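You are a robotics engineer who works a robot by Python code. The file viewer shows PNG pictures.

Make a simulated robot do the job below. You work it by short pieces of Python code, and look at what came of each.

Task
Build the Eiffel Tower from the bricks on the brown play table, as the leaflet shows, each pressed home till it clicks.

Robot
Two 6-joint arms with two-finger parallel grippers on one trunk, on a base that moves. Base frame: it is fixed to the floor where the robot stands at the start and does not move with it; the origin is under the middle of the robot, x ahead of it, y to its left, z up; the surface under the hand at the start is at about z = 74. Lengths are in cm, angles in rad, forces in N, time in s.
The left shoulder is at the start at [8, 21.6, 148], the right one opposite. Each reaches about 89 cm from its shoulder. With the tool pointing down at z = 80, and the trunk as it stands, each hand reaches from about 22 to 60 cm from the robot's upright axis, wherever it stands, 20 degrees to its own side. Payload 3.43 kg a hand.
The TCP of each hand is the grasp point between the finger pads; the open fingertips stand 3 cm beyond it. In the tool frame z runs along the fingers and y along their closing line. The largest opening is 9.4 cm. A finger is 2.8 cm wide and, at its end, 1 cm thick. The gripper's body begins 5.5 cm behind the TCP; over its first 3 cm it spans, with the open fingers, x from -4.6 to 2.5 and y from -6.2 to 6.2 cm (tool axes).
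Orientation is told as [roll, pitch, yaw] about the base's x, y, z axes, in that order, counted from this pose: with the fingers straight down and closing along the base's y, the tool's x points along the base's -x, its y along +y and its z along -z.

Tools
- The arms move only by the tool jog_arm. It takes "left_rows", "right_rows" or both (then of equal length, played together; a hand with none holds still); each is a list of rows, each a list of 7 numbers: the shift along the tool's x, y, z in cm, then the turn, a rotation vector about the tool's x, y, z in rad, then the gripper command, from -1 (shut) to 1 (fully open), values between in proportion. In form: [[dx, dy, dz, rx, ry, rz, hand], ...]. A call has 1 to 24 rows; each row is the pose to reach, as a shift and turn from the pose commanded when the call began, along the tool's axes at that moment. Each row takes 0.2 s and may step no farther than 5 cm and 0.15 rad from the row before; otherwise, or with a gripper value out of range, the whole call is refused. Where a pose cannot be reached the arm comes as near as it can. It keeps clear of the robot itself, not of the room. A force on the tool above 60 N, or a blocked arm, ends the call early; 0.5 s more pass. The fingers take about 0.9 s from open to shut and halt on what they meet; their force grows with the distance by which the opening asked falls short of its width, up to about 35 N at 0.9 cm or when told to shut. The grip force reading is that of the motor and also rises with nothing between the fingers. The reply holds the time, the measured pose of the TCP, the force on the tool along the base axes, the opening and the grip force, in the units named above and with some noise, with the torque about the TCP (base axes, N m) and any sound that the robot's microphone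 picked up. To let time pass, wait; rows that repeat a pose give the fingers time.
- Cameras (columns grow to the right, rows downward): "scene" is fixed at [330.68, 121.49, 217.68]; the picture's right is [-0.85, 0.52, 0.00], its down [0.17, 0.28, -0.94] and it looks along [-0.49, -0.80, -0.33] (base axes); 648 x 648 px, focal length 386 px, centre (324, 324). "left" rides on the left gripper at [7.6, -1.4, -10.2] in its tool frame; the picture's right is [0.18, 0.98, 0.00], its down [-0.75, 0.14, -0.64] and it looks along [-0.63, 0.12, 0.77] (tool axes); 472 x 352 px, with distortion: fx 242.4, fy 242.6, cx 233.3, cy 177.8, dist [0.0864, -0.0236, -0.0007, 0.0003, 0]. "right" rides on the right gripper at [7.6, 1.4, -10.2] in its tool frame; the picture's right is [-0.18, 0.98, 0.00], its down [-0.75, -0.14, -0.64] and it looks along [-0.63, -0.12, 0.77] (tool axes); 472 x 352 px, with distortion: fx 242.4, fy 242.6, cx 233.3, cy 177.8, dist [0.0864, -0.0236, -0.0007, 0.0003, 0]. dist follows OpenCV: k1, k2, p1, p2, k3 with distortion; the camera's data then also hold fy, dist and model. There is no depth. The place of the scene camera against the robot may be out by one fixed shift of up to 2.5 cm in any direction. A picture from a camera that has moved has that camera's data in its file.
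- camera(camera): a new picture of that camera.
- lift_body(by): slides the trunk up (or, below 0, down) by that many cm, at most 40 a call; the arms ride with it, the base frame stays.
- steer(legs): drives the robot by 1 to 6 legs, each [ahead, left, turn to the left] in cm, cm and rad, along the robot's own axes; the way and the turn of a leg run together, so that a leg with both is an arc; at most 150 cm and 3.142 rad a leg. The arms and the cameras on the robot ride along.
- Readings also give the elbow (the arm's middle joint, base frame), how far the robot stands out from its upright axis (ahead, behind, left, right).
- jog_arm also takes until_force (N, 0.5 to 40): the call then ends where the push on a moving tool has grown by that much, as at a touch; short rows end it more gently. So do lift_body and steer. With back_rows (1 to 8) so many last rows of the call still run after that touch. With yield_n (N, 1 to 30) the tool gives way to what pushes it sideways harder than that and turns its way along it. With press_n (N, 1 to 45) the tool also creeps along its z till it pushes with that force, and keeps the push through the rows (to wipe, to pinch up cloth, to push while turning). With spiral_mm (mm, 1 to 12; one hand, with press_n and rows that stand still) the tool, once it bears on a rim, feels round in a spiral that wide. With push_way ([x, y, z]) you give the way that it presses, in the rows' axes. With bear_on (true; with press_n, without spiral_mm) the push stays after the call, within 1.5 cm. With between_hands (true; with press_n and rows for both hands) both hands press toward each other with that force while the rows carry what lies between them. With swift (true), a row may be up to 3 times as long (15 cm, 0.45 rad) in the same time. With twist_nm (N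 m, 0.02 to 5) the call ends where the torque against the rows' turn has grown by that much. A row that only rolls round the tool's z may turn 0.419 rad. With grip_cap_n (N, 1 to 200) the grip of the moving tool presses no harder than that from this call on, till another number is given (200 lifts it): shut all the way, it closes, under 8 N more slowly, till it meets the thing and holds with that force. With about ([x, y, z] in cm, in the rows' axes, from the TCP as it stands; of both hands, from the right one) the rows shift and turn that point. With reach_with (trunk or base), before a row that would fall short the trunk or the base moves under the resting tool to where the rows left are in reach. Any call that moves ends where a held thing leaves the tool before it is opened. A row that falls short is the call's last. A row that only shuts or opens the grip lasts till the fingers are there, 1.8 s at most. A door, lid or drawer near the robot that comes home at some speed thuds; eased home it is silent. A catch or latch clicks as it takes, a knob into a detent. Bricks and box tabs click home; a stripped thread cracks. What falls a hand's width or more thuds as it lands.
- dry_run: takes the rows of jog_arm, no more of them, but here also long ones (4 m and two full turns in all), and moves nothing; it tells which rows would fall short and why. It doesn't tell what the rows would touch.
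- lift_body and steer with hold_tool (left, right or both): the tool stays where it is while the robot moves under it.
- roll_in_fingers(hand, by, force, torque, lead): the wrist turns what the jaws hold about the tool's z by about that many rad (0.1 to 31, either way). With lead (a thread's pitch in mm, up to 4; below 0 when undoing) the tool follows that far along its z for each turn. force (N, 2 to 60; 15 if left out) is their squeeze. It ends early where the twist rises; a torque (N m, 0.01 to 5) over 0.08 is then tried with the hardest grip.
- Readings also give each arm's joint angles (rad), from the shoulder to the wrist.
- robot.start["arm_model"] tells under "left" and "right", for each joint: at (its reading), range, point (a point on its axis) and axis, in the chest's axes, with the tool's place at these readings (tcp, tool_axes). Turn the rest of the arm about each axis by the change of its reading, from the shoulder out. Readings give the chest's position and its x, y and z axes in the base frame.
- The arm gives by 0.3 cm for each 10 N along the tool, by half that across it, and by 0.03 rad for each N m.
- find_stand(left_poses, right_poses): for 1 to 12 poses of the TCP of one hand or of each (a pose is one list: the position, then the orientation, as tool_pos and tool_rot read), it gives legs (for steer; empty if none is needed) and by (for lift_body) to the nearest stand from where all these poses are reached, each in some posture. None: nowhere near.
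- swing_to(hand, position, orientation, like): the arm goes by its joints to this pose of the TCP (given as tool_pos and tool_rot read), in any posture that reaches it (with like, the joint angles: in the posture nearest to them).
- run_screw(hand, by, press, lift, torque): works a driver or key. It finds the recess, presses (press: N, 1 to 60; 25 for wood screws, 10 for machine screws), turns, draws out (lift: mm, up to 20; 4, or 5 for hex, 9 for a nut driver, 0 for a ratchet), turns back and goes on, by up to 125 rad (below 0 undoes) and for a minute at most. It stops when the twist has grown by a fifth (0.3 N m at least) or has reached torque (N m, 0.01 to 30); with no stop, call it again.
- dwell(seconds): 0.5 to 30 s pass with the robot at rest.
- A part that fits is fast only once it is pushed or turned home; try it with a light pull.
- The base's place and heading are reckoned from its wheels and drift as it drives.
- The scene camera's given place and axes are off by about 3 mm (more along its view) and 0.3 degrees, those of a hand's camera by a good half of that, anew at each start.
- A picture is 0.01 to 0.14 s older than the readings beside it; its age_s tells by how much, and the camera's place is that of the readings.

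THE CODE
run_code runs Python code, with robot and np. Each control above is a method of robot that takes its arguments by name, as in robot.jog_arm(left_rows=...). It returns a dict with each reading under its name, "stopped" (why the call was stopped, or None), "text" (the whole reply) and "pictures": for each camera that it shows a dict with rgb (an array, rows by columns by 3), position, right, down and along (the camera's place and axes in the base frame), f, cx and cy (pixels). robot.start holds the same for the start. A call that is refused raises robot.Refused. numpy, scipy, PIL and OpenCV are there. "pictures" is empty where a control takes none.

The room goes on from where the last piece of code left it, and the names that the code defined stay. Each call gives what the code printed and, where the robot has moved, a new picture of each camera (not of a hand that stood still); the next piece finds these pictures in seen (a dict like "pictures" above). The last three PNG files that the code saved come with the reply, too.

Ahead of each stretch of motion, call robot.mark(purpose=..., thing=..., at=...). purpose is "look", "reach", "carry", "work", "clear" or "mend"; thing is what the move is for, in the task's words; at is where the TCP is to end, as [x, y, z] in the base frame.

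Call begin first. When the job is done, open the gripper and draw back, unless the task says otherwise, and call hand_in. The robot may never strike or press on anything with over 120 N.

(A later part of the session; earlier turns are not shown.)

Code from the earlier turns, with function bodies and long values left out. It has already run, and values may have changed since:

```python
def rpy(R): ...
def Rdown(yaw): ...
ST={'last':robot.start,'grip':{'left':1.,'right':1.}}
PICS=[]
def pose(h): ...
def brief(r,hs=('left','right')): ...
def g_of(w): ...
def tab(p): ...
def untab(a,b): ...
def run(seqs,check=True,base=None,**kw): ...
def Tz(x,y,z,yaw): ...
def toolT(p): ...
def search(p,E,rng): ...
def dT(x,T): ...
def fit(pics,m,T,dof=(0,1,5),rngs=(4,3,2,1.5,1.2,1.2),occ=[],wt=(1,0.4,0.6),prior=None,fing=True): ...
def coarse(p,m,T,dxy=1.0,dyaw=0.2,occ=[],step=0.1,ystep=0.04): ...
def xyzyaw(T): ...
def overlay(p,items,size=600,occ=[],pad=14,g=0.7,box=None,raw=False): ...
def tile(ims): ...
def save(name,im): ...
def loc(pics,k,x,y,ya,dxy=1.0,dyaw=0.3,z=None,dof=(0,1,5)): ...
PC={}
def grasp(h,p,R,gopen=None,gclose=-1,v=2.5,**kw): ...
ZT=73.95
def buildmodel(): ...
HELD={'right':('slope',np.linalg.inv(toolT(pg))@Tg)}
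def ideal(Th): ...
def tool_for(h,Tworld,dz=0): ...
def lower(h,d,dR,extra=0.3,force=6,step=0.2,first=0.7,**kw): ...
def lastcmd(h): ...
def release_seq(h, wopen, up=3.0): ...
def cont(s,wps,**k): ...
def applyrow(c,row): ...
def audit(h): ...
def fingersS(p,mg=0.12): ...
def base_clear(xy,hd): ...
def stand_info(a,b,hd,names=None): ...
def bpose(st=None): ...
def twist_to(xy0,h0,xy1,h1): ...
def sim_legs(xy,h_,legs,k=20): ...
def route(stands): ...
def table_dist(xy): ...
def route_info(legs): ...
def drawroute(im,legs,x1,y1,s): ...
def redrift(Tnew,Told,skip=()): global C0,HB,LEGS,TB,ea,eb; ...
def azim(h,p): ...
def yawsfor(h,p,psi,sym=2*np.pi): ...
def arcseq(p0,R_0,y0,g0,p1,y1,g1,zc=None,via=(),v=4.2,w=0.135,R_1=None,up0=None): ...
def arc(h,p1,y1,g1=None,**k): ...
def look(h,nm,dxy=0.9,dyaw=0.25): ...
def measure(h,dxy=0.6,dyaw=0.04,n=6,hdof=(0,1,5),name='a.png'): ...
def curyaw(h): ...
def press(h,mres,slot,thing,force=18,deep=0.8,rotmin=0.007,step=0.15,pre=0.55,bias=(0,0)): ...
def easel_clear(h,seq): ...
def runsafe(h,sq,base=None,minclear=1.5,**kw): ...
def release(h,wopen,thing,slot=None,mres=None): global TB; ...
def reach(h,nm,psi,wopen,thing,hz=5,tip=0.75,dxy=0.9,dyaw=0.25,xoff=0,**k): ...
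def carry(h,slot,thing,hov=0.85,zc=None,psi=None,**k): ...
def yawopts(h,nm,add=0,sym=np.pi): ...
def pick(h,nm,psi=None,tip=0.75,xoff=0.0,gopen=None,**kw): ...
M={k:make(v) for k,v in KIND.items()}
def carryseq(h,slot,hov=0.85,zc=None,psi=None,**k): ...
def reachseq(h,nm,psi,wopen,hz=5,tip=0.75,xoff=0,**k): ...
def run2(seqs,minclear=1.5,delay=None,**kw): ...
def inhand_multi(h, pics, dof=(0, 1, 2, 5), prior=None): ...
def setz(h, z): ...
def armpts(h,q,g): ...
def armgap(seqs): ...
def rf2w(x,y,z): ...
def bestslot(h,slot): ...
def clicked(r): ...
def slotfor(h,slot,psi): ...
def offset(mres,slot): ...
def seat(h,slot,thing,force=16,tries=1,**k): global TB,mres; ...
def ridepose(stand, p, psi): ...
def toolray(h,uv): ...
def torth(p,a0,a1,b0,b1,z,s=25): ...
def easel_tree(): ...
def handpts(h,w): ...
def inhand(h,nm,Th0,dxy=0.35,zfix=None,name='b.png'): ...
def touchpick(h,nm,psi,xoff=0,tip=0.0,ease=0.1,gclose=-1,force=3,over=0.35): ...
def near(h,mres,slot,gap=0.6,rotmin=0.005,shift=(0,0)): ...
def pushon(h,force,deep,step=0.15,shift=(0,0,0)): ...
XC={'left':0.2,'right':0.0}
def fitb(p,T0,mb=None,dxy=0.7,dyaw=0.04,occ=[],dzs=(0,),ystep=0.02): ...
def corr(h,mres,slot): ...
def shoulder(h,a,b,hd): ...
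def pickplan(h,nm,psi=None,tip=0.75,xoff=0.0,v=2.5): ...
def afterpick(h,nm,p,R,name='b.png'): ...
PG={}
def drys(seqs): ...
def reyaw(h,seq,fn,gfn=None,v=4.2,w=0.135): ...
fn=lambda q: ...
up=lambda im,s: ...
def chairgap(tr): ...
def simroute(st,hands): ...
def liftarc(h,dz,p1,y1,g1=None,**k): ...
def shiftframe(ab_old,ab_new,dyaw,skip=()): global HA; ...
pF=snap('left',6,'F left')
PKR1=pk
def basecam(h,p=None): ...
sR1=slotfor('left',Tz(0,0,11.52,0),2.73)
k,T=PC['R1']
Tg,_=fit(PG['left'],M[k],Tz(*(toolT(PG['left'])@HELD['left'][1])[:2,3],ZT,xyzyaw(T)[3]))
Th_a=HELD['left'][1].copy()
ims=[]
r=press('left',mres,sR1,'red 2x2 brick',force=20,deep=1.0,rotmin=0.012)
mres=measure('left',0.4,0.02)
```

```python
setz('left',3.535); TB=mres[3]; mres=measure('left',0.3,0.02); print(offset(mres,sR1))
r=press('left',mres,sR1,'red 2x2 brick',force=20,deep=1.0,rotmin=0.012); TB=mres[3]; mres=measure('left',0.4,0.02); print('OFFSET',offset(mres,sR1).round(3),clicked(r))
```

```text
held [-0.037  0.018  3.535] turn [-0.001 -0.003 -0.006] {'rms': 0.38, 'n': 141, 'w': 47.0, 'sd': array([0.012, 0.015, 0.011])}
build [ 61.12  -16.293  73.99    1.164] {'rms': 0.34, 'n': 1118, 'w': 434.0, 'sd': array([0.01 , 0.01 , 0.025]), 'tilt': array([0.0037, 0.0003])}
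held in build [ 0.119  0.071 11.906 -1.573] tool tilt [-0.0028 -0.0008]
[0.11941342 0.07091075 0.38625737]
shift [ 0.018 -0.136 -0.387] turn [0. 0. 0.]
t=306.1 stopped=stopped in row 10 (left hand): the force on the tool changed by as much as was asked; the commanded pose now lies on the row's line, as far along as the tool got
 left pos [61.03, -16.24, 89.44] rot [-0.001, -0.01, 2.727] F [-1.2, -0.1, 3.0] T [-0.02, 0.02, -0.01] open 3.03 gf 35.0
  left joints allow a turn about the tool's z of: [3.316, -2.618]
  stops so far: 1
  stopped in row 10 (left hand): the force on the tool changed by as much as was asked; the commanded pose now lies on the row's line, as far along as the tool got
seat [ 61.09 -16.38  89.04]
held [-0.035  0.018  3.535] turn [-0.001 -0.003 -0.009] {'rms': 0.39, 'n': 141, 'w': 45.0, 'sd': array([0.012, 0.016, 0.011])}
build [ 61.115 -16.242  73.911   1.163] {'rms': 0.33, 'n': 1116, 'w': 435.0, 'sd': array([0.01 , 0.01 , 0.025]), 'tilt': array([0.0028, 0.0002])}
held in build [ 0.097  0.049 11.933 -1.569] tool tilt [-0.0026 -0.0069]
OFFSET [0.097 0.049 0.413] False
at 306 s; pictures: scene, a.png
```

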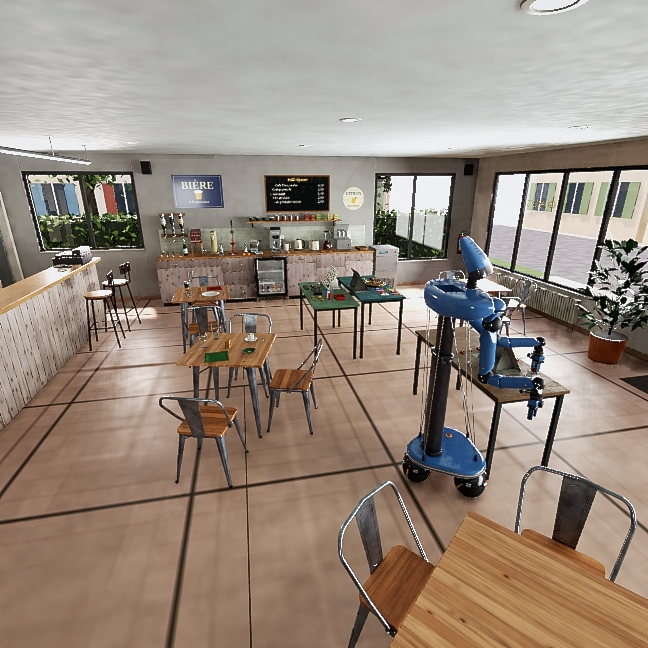

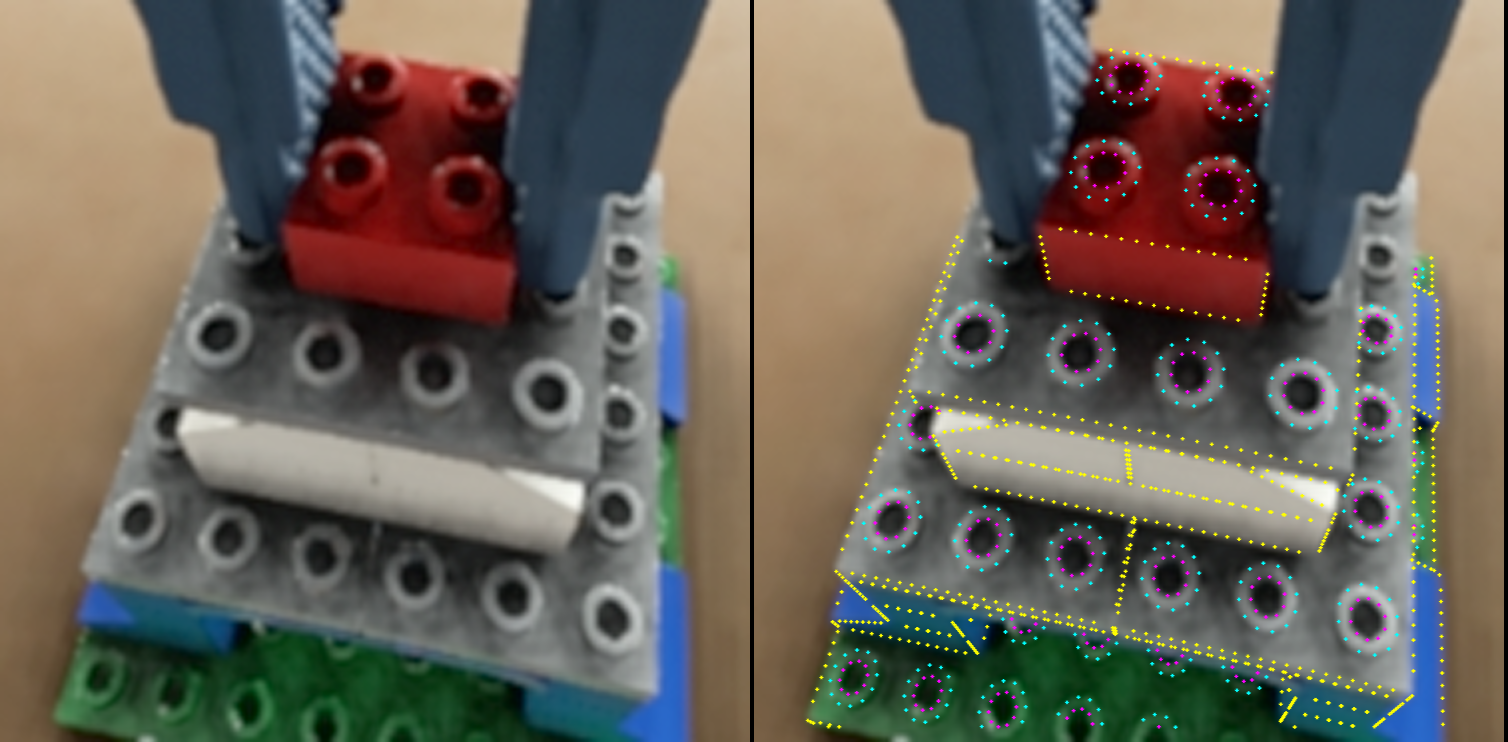

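```python
def freeshift(h,mres,slot,gap=0.56,rotmin=0.012):
    d,dR=corr(h,mres,slot); p0,Rs=pose(h); g=ST['grip'][h]; up_=d[2]+gap
    print('shift',d.round(3),'up',round(up_,3))
    s=[(p0+[d[0]*0.3,d[1]*0.3,up_],Rs,g),(p0+[d[0],d[1],up_],Rs,g)]
    r=run({h:s},check=False); brief(r,[h]); return r
robot.mark(purpose='mend',thing='red 2x2 brick',at=(pose('left')[0]+corr('left',mres,sR1)[0]).tolist())
r=freeshift('left',mres,sR1,gap=0.62); TB=mres[3]; mres=measure('left',0.4,0.02); print('OFFSET',offset(mres,sR1).round(3))
```

```text
shift [ 0.007 -0.107 -0.413] up 0.207
t=306.7 stopped=None
 left pos [61.07, -16.48, 89.5] rot [-0.003, -0.012, 2.727] F [-0.2, 0.8, 0.1] T [0.03, 0.02, -0.02] open 3.03 gf 35.0
  left joints allow a turn about the tool's z of: [3.316, -2.618]
  stops so far: 1
held [-0.036  0.014  3.535] turn [-0.002 -0.003 -0.009] {'rms': 0.4, 'n': 141, 'w': 45.0, 'sd': array([0.012, 0.016, 0.011])}
build [ 60.97  -16.233  74.054   1.16 ] {'rms': 0.34, 'n': 1112, 'w': 429.0, 'sd': array([0.01 , 0.01 , 0.025]), 'tilt': array([ 0.0051, -0.0004])}
held in build [-0.068 -0.025 11.966 -1.568] tool tilt [-0.0049 -0.0106]
OFFSET [-0.068 -0.025  0.446]
at 307 s; pictures: scene, a.png
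```

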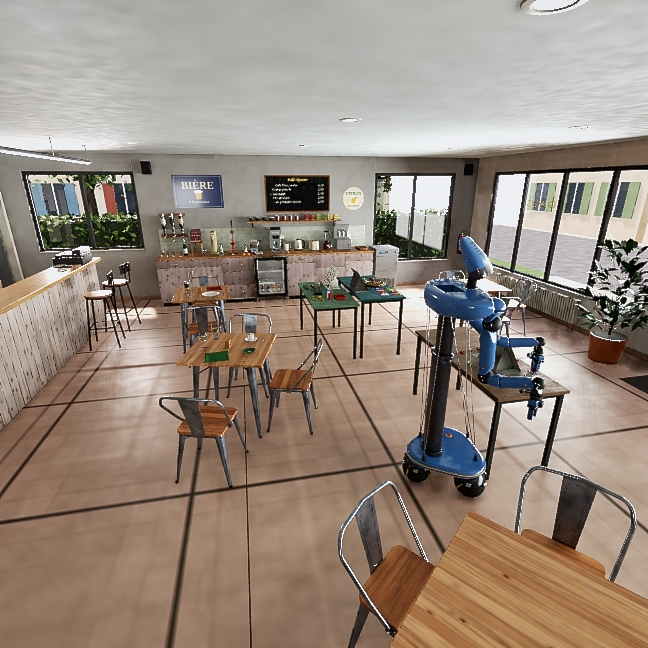

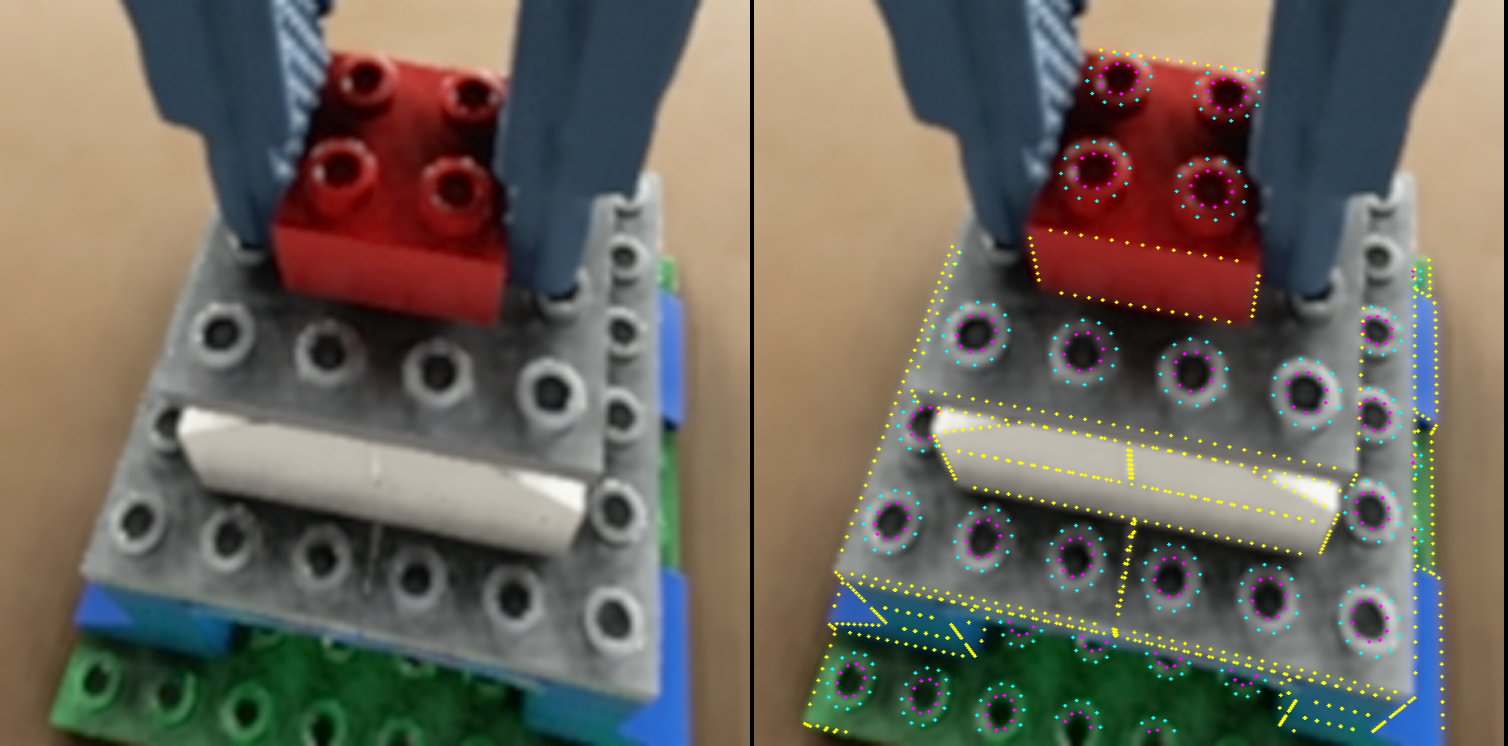

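```python
robot.mark(purpose='work',thing='red 2x2 brick',at=(pose('left')[0]-[0,0,0.45]).tolist())
r=pushon('left',20,1.5,shift=np.zeros(3)); TB=mres[3]; mres=measure('left',0.4,0.02); print('OFFSET',offset(mres,sR1).round(3),clicked(r))
```

```text
t=309.5 stopped=stopped in row 10 (left hand): the force on the tool changed by as much as was asked; the commanded pose now lies on the row's line, as far along as the tool got
 left pos [61.0, -16.31, 89.12] rot [-0.003, -0.012, 2.727] F [-0.8, 0.4, 2.4] T [-0.05, -0.06, 0.01] open 3.03 gf 35.0
  left joints allow a turn about the tool's z of: [3.316, -2.618]
  heard: click
  stops so far: 1
  stopped in row 10 (left hand): the force on the tool changed by as much as was asked; the commanded pose now lies on the row's line, as far along as the tool got
held [-0.049  0.016  3.535] turn [-0.001 -0.003 -0.004] {'rms': 0.36, 'n': 141, 'w': 49.0, 'sd': array([0.012, 0.015, 0.011])}
build [ 60.819 -16.231  74.086   1.156] {'rms': 0.34, 'n': 1137, 'w': 435.0, 'sd': array([0.01 , 0.01 , 0.023]), 'tilt': array([0.0028, 0.0001])}
held in build [-0.014  0.014 11.501 -1.568] tool tilt [-0.0033 -0.0087]
OFFSET [-0.014  0.014 -0.019] True
at 310 s; pictures: scene, left, a.png
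```

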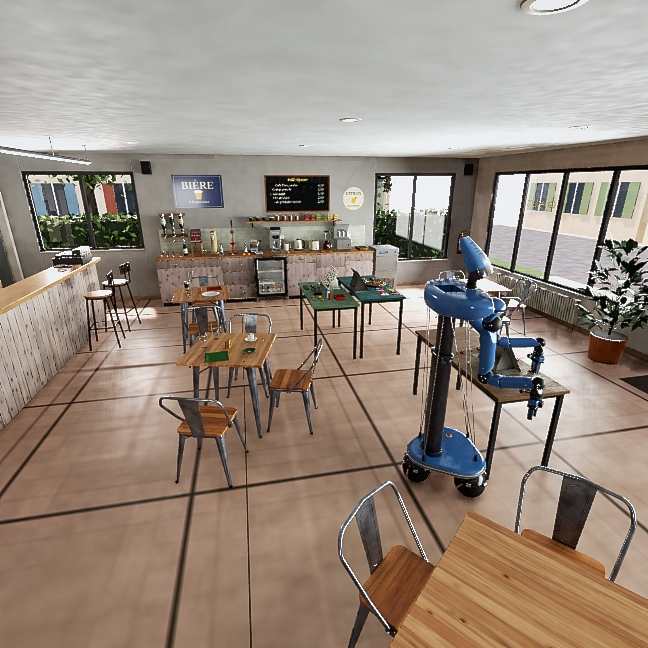

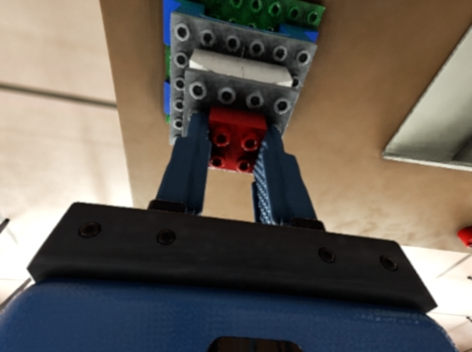

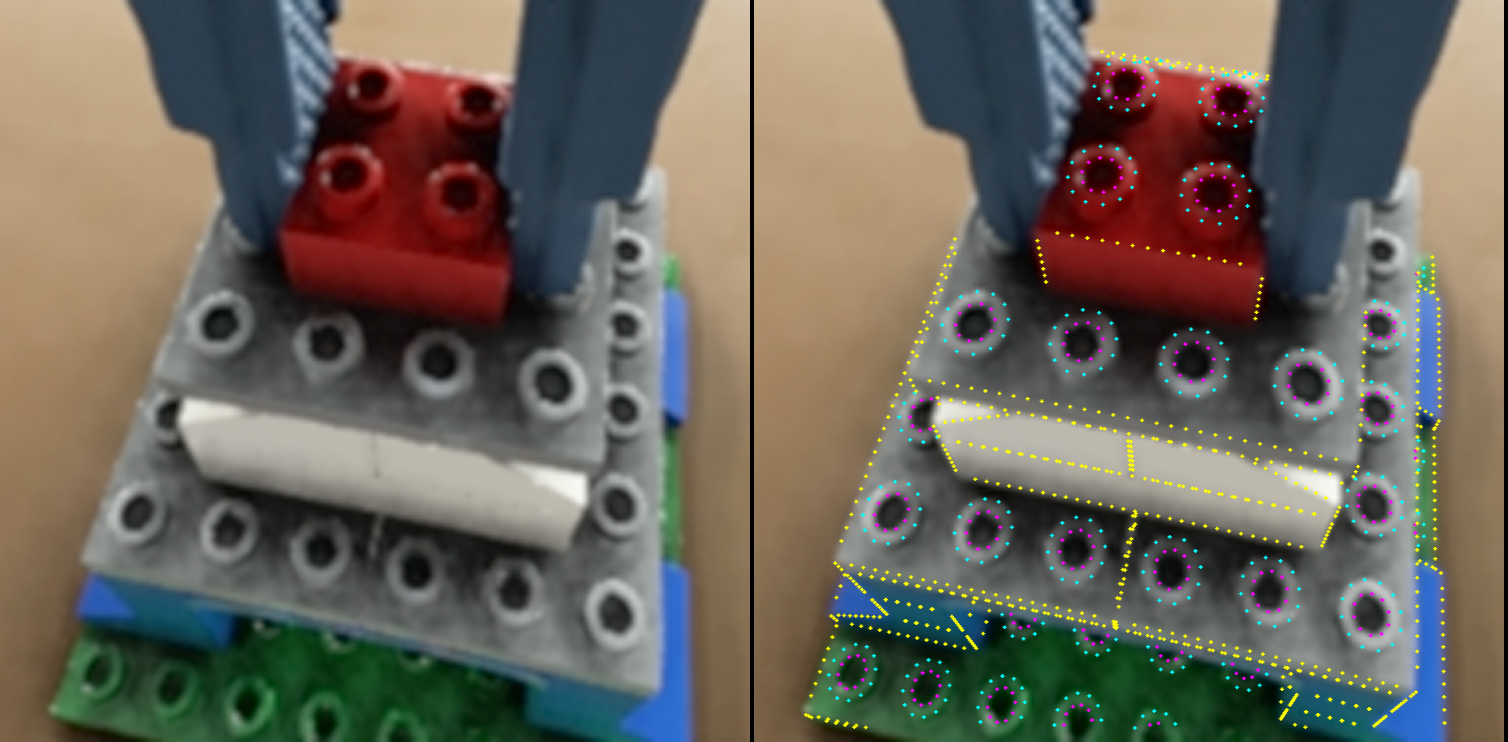

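```python
r=release('left',4.5,'red 2x2 brick',sR1,mres)
psi=[y for y in yawopts('left','R2',sym=np.pi/2) if abs(y-3.49)<0.3][0]
pR2=np.r_[PC['R2'][1][:2,3],ZT+3.8+5]+Rdown(psi)[:,0]*XC['left']
sq=liftarc('left',2.8,pR2,psi,g_of(5.0),via=[np.r_[untab(35,17),90.8],np.r_[untab(47,29),86.5],np.r_[untab(47.5,55),85]],zc=0)
print(drys({'left':sq}),[(tab(p).round(0).tolist(),round(float(p[2]),1)) for p,R,g in sq[:7]])
robot.mark(purpose='reach',thing='red 2x2 brick',at=(pR2-[0,0,5]).tolist())
r=runsafe('left',sq,minclear=3.5); brief(r,['left']); PKR2=look('left','R2',0.9,0.2)
```

```text
t=310.2 stopped=None
 left pos [60.98, -16.5, 89.0] rot [-0.003, -0.01, 2.727] F [-0.3, -0.6, 1.1] T [-0.02, 0.02, -0.01] open 4.55 gf 0.1
  left joints allow a turn about the tool's z of: [3.316, -2.618]
  stops so far: 1
every row is in reach [([24.0, 11.0], 91.8), ([26.0, 12.0], 91.6), ([30.0, 14.0], 91.3), ([33.0, 16.0], 90.9), ([36.0, 19.0], 90.2), ([39.0, 21.0], 89.3), ([42.0, 24.0], 88.3)]
rows 21 ik 0.0 [0.89 1.04 0.54 2.86 0.04 2.54] easel (5.2, 5, 18)
t=314.9 stopped=None
 left pos [53.99, -83.55, 82.8] rot [0.003, 0.002, -2.793] F [-0.4, 0.4, -0.4] T [-0.01, 0.0, 0.03] open 4.93 gf 0.1
  left joints allow a turn about the tool's z of: [2.793, -3.142]
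  stops so far: 1
R2 [ 53.657 -83.656  73.95    0.317] {'rms': 0.36, 'n': 187, 'w': 76.0, 'sd': array([0.013, 0.012, 0.01 ])} moved [-0.07 -0.    0.   -0.03]
at 315 s; pictures: scene, left, a.png
```

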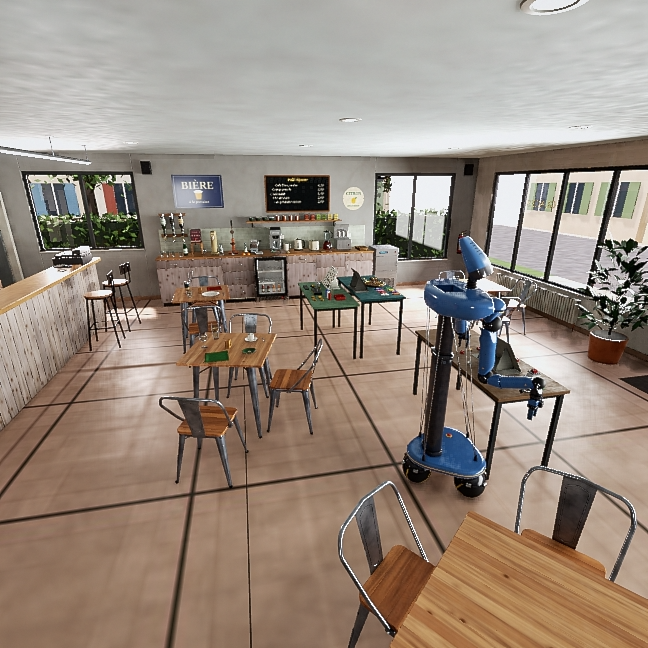

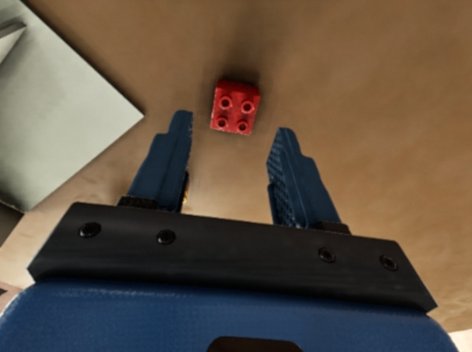

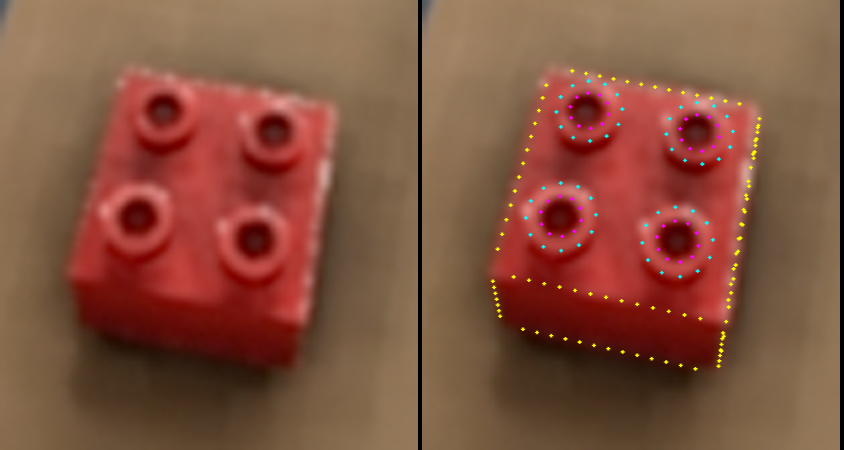

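```python
PG['left']=pick('left','R2',tip=0.75,xoff=XC['left'],base=basecam('left',PKR2))
sR2=slotfor('left',Tz(0,0,13.44,0),2.73); hp,hR=tool_for('left',TB@sR2,0.8); y1=yawsfor('left',hp,rpy(hR)[2])[0]; print(hp,y1)
via=[np.r_[pose('left')[0][:2],83],np.r_[untab(47.5,55),85],np.r_[untab(47,29),86.8],np.r_[untab(34,16.5),92.3],np.r_[hp[:2],93.2]]
sq=arc('left',hp,y1,via=via,zc=0); t=drys({'left':sq}); print(t,[(tab(p).round(0).tolist(),round(float(p[2]),1)) for p,R,g in sq[-8:]])
assert 'every row' in t and ST['last']['left_opening']>2.8
robot.mark(purpose='carry',thing='red 2x2 brick',at=(hp-[0,0,0.8]).tolist())
r=runsafe('left',sq,minclear=3.5); brief(r,['left'])
mres=measure('left',0.7,0.04); print(offset(mres,sR2))
Th,_=inhand_multi('left',[PG['left'],mres[0]],(0,1,2,5))
```

```text
t=317.1 stopped=None
 left pos [53.84, -83.5, 77.77] rot [0.001, 0.002, -2.825] F [0.3, 0.1, 0.5] T [0.01, 0.01, -0.01] open 3.05 gf 34.8
  left_mean force: [-0.25, -0.03, -0.26]
  right_mean force: [0.18, 0.44, 0.0]
  left joints allow a turn about the tool's z of: [2.793, -3.142]
  stops so far: 1
in hand [-0.24   0.028  3.82 ] turn [-0.    -0.006  0.   ] {'rms': 0.33, 'n': 129, 'w': 48.0, 'sd': array([0.012, 0.016, 0.012])} 
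 z free [-0.15   0.007  3.663] {'rms': 0.25, 'n': 129, 'w': 56.0, 'sd': array([0.041, 0.027, 0.076, 0.011])}
[ 61.0496644  -16.30204533  92.01038799] 2.7265444953808347
every row is in reach [([44.0, 26.0], 88.1), ([41.0, 23.0], 89.2), ([38.0, 21.0], 90.4), ([36.0, 18.0], 91.5), ([32.0, 16.0], 92.3), ([29.0, 14.0], 92.8), ([25.0, 12.0], 92.9), ([24.0, 11.0], 92.0)]
rows 21 ik 0.0 [0.9  1.05 0.53 2.86 0.01 2.55] easel (5.1, 15, 18)
t=321.8 stopped=None
 left pos [61.23, -16.53, 92.24] rot [0.0, -0.002, 2.725] F [-0.2, 0.1, 0.8] T [0.02, 0.0, 0.02] open 3.05 gf 35.1
  left joints allow a turn about the tool's z of: [3.316, -2.618]
  stops so far: 1
held [-0.247  0.025  3.82 ] turn [-0.    -0.006  0.002] {'rms': 0.41, 'n': 129, 'w': 38.0, 'sd': array([0.014, 0.019, 0.012])}
build [ 60.919 -16.23   74.044   1.158] {'rms': 0.35, 'n': 1295, 'w': 479.0, 'sd': array([0.01 , 0.01 , 0.029]), 'tilt': array([0.0006, 0.0006])}
held in build [-0.128 -0.166 14.331 -1.576] tool tilt [-0.0006  0.0005]
[-0.12811916 -0.16627558  0.89070931]
in hand [-0.151  0.009  3.656] turn [-0.    -0.006  0.   ] {'rms': 0.29, 'n': 258, 'w': 100.0, 'sd': array([0.034, 0.014, 0.058, 0.008])}
at 322 s; pictures: scene, left, b.png, a.png
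```

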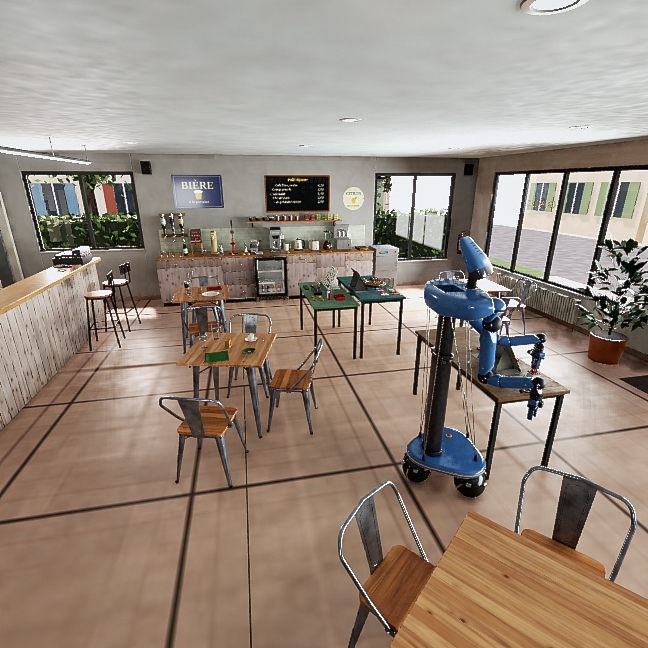

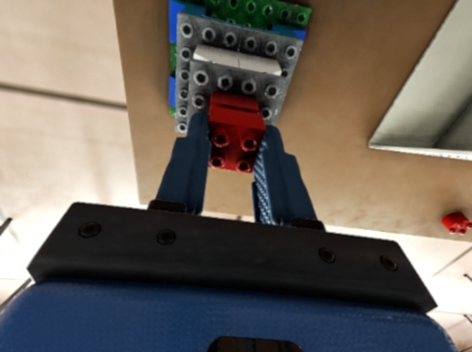

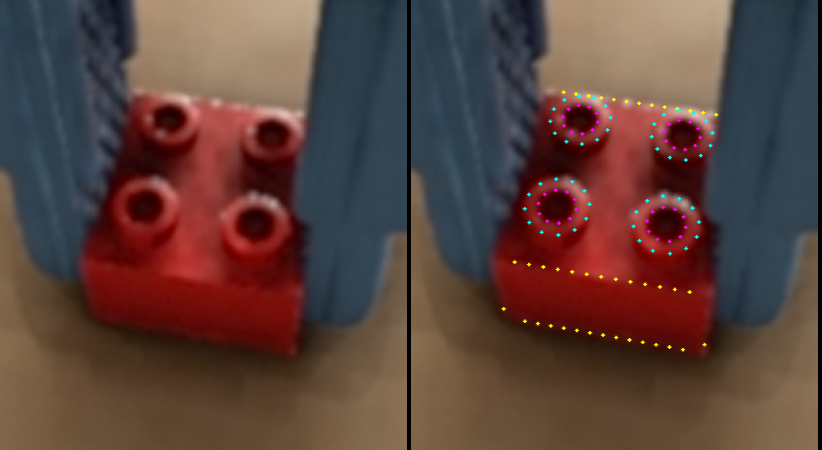

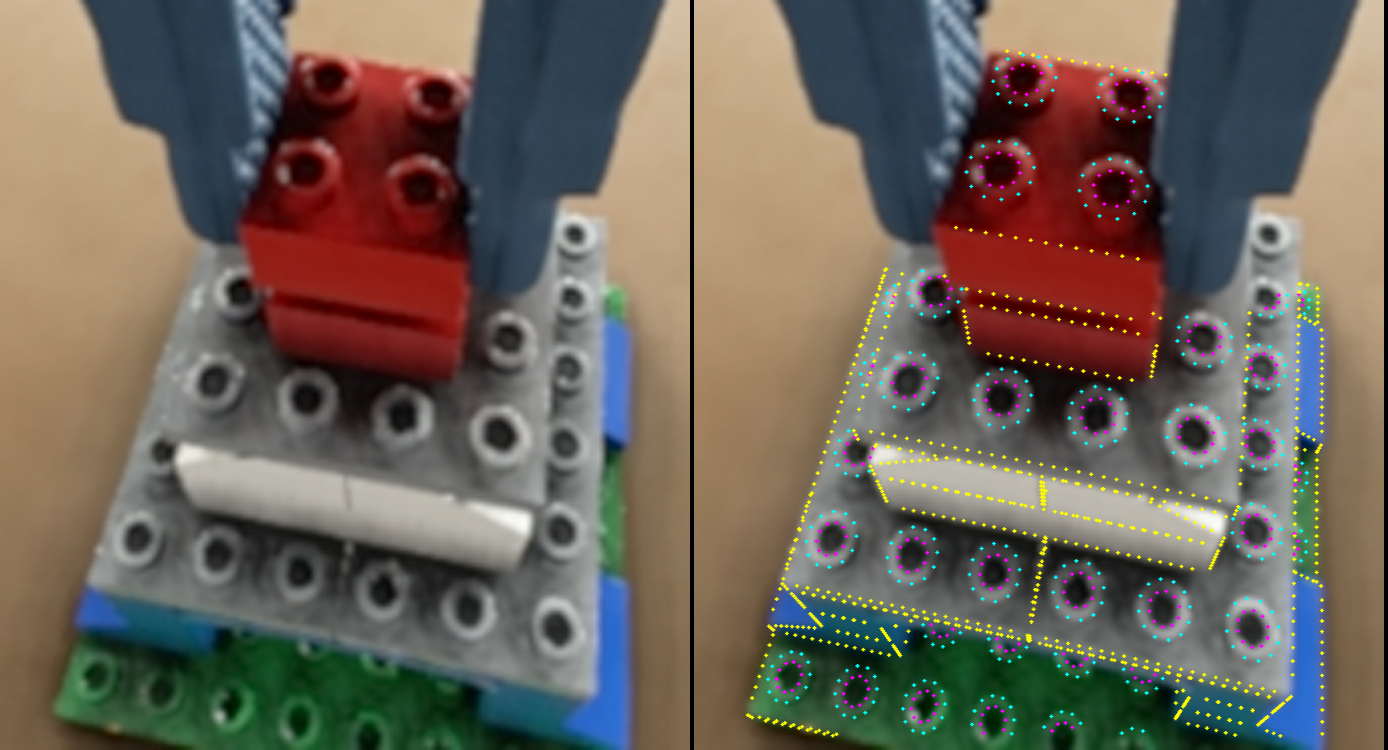

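```python
setz('left',3.74); TB=mres[3]; mres=measure('left',0.3,0.02)
near('left',mres,sR2,gap=0.58,rotmin=0.012,shift=(-0.02,-0.02)); TB=mres[3]; mres=measure('left',0.4,0.02); print(offset(mres,sR2))
```

```text
held [-0.202  0.024  3.74 ] turn [-0.    -0.006  0.003] {'rms': 0.37, 'n': 129, 'w': 41.0, 'sd': array([0.013, 0.018, 0.012])}
build [ 60.918 -16.231  74.044   1.158] {'rms': 0.36, 'n': 1295, 'w': 477.0, 'sd': array([0.01 , 0.01 , 0.029]), 'tilt': array([0.0004, 0.0006])}
held in build [-0.128 -0.211 14.412 -1.577] tool tilt [-0.0006  0.0005]
near [-0.132  0.176 -0.971] [0. 0. 0.]
t=322.5 stopped=None
 left pos [61.01, -16.31, 91.64] rot [0.0, 0.0, 2.725] F [-0.2, -0.5, -0.1] T [0.01, 0.02, -0.02] open 3.05 gf 35.0
  left joints allow a turn about the tool's z of: [3.316, -2.618]
  stops so far: 1
held [-0.199  0.01   3.74 ] turn [-0.    -0.006 -0.002] {'rms': 0.37, 'n': 129, 'w': 41.0, 'sd': array([0.014, 0.018, 0.012])}
build [ 60.892 -16.173  74.052   1.157] {'rms': 0.36, 'n': 1236, 'w': 446.0, 'sd': array([0.011, 0.011, 0.028]), 'tilt': array([ 0.0027, -0.0007])}
held in build [-0.032  0.078 14.012 -1.571] tool tilt [-0.0017  0.0018]
[-0.03163962  0.07831507  0.57231616]
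at 322 s; pictures: scene, left, a.png
```

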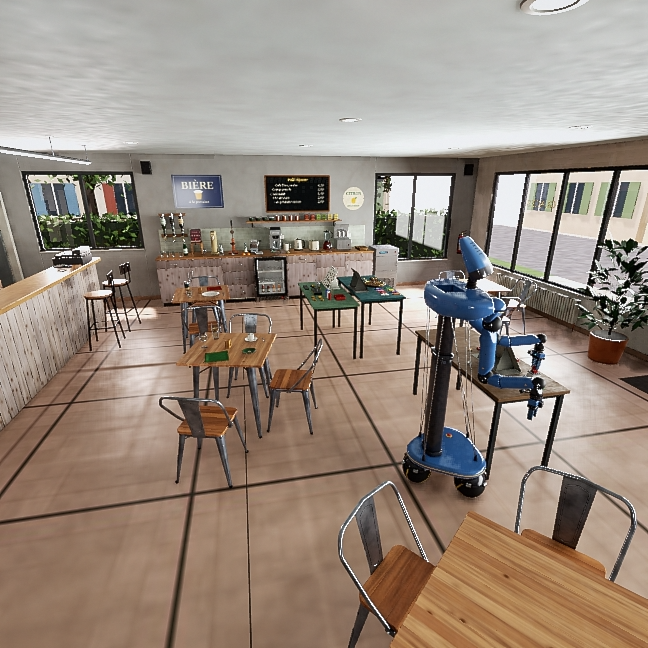

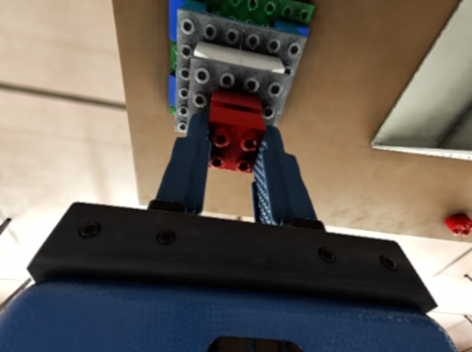

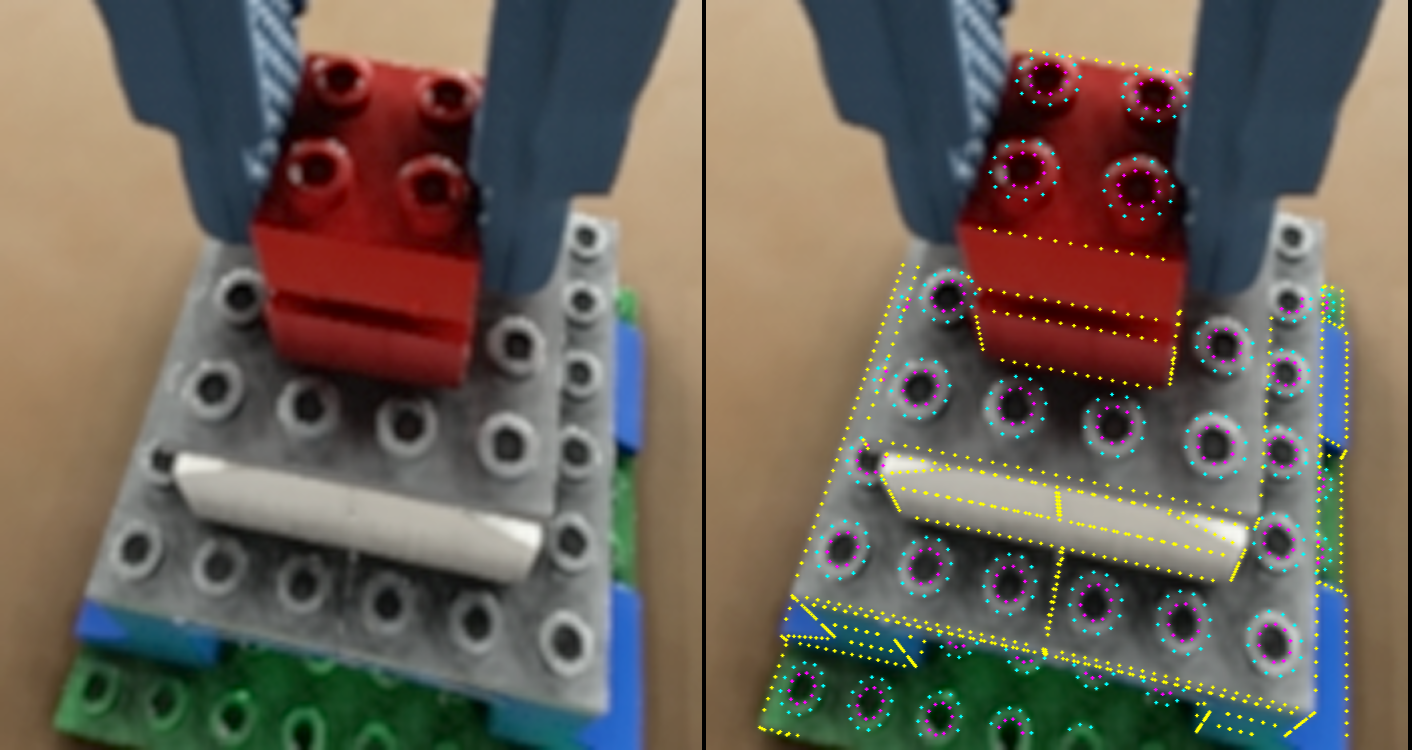

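```python
r=press('left',mres,sR2,'red 2x2 brick',force=20,deep=1.0,rotmin=0.012,bias=TB[:2,:2]@[-0.025,-0.035]); TB=mres[3]; mres=measure('left',0.4,0.02); print('OFFSET',offset(mres,sR2).round(3),clicked(r))
```

```text
shift [ 0.107 -0.038 -0.572] turn [0. 0. 0.]
t=325.3 stopped=stopped in row 12 (left hand): the force on the tool changed by as much as was asked; the commanded pose now lies on the row's line, as far along as the tool got
 left pos [60.98, -16.16, 91.5] rot [0.0, 0.0, 2.725] F [-0.7, 0.4, 0.9] T [-0.01, 0.0, 0.02] open 3.05 gf 34.4
  left joints allow a turn about the tool's z of: [3.316, -2.618]
  stops so far: 1
  stopped in row 12 (left hand): the force on the tool changed by as much as was asked; the commanded pose now lies on the row's line, as far along as the tool got
seat [ 61.12 -16.35  91.07]
held [-0.204  0.013  3.74 ] turn [-0.    -0.006 -0.002] {'rms': 0.33, 'n': 129, 'w': 46.0, 'sd': array([0.013, 0.017, 0.011])}
build [ 60.962 -16.167  74.075   1.157] {'rms': 0.36, 'n': 1236, 'w': 445.0, 'sd': array([0.011, 0.01 , 0.029]), 'tilt': array([ 0.0034, -0.0011])}
held in build [-0.022  0.024 13.663 -1.571] tool tilt [-0.0025  0.0014]
OFFSET [-0.022  0.024  0.223] False
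at 325 s; pictures: scene, left, a.png
```

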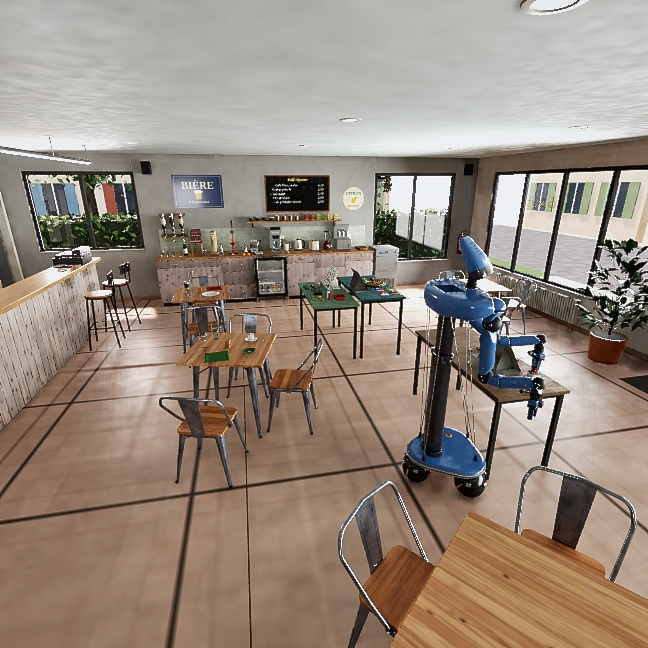

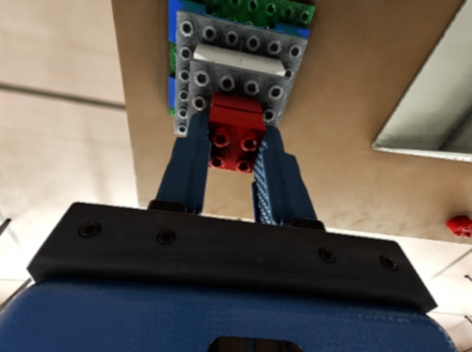

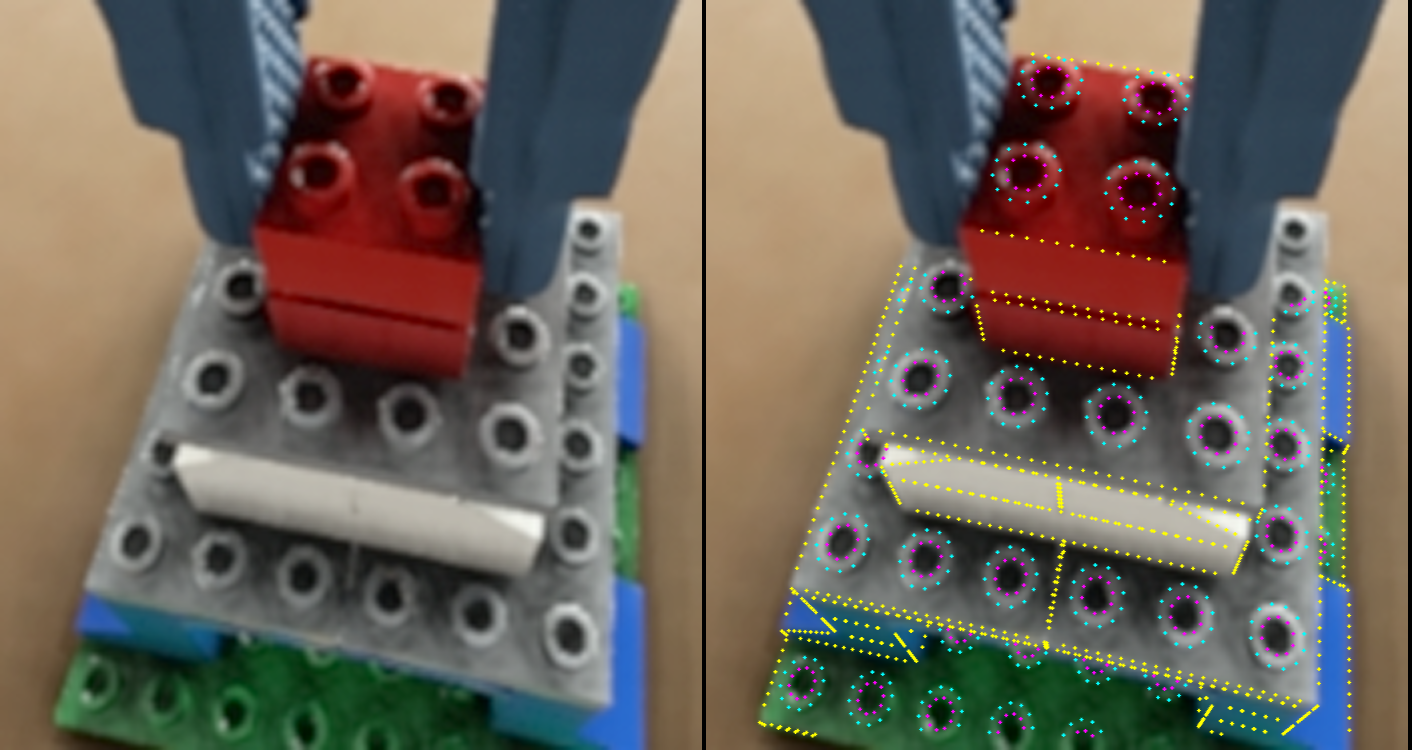

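```python
r=pushon('left',30,1.5,step=0.2,shift=np.zeros(3)); TB=mres[3]; mres=measure('left',0.4,0.02); print('OFFSET',offset(mres,sR2).round(3),clicked(r))
```

```text
t=327.2 stopped=None
 left pos [61.19, -16.4, 91.26] rot [0.0, -0.004, 2.725] F [-0.3, -0.8, 23.4] T [-0.21, -0.22, 0.03] open 3.05 gf 35.0
  left joints allow a turn about the tool's z of: [3.316, -2.618]
  heard: click
  stops so far: 1
held [-0.211  0.019  3.74 ] turn [-0.    -0.006 -0.003] {'rms': 0.36, 'n': 129, 'w': 35.0, 'sd': array([0.014, 0.018, 0.013])}
build [ 60.967 -16.139  73.948   1.157] {'rms': 0.36, 'n': 1221, 'w': 442.0, 'sd': array([0.011, 0.01 , 0.028]), 'tilt': array([ 0.0019, -0.0001])}
held in build [-0.025  0.033 13.377 -1.57 ] tool tilt [-0.0017 -0.0035]
OFFSET [-0.025  0.033 -0.063] True
at 327 s; pictures: scene, a.png
```

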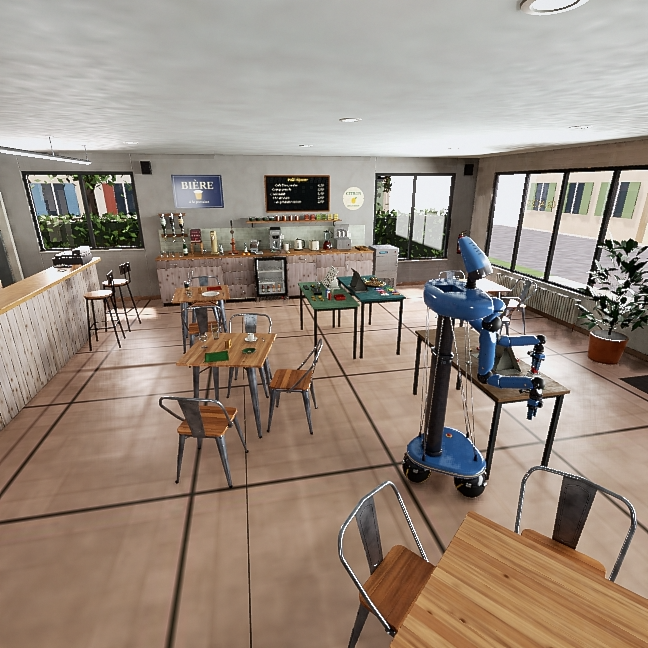

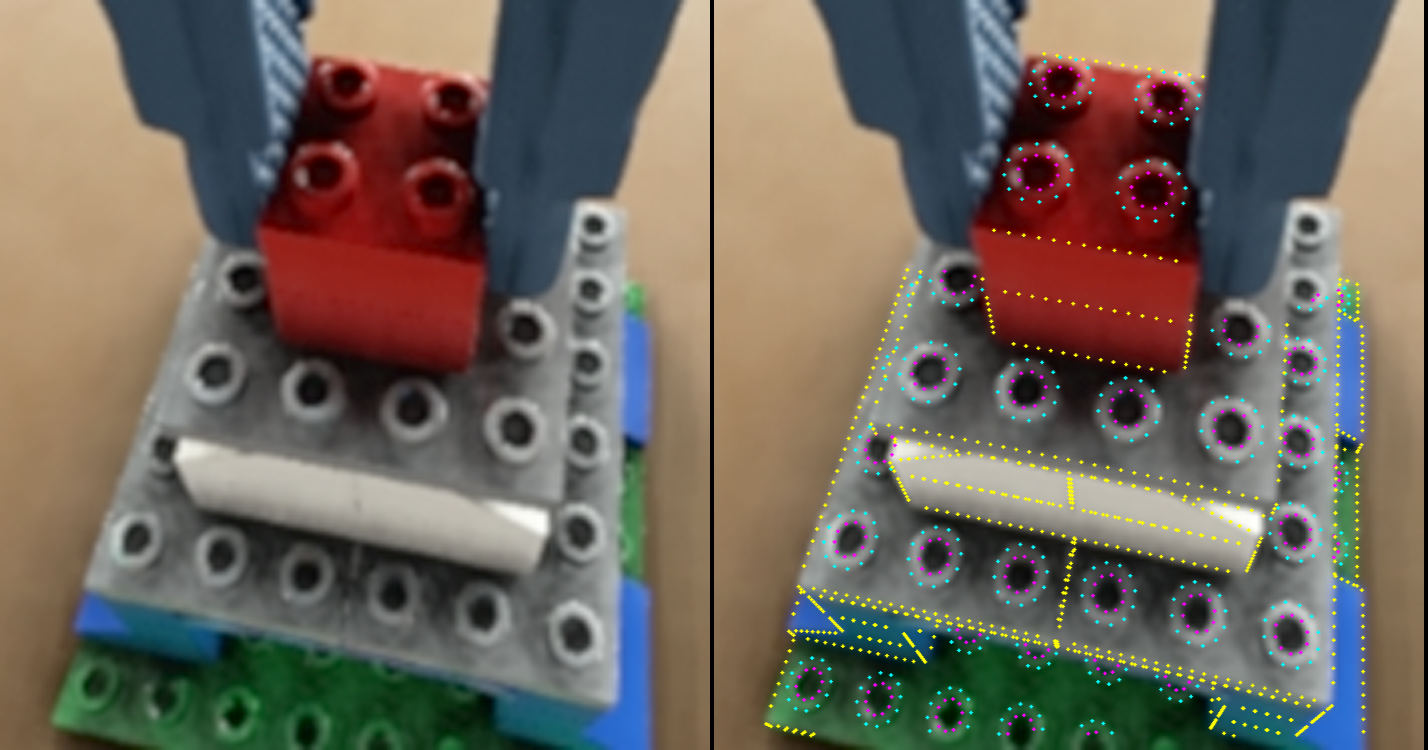

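```python
r=release('left',4.5,'red 2x2 brick',sR2,mres)
psi=[y for y in yawopts('left','P22',sym=np.pi/2) if abs(y-2.99)<0.3][0]
pP=np.r_[PC['P22'][1][:2,3],ZT+3+4.5]
sq=liftarc('left',2.8,pP,psi,g_of(5.0),via=[np.r_[untab(33,15.5),92.6],np.r_[untab(46,23.5),86.5]],zc=0)
t=drys({'left':sq}); print(t,[(tab(p).round(0).tolist(),round(float(p[2]),1)) for p,R,g in sq]); assert 'every row' in t
robot.mark(purpose='reach',thing='grey 2x2 plate',at=(pP-[0,0,4.5]).tolist())
r=runsafe('left',sq,minclear=3.5); brief(r,['left']); PKP=look('left','P22',1.2,0.25)
```

```text
t=328.0 stopped=None
 left pos [61.06, -16.3, 90.8] rot [0.0, -0.003, 2.725] F [-0.4, 1.0, 0.3] T [0.01, -0.01, 0.01] open 4.52 gf 0.0
  left joints allow a turn about the tool's z of: [3.316, -2.618]
  stops so far: 1
every row is in reach [([24.0, 11.0], 93.6), ([26.0, 12.0], 93.4), ([30.0, 14.0], 92.9), ([33.0, 16.0], 92.1), ([37.0, 18.0], 90.9), ([40.0, 20.0], 89.4), ([43.0, 22.0], 87.8), ([46.0, 24.0], 85.8), ([48.0, 26.0], 83.0), ([49.0, 27.0], 81.5)]
rows 10 ik 0.0 [1.56 0.98 0.61 2.86 0.02 2.5 ] easel (6.8, 5, 18)
t=330.6 stopped=None
 left pos [78.3, -40.0, 81.63] rot [0.004, 0.002, 2.992] F [0.0, -0.2, -0.5] T [0.0, -0.02, 0.04] open 4.92 gf 0.0
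  left joints allow a turn about the tool's z of: [3.491, -2.443]
  stops so far: 1
P22 [ 77.911 -40.124  73.95   -0.141] {'rms': 0.34, 'n': 176, 'w': 77.0, 'sd': array([0.012, 0.012, 0.01 ])} moved [-0.3   0.12  0.    0.01]
at 331 s; pictures: scene, left, a.png
```

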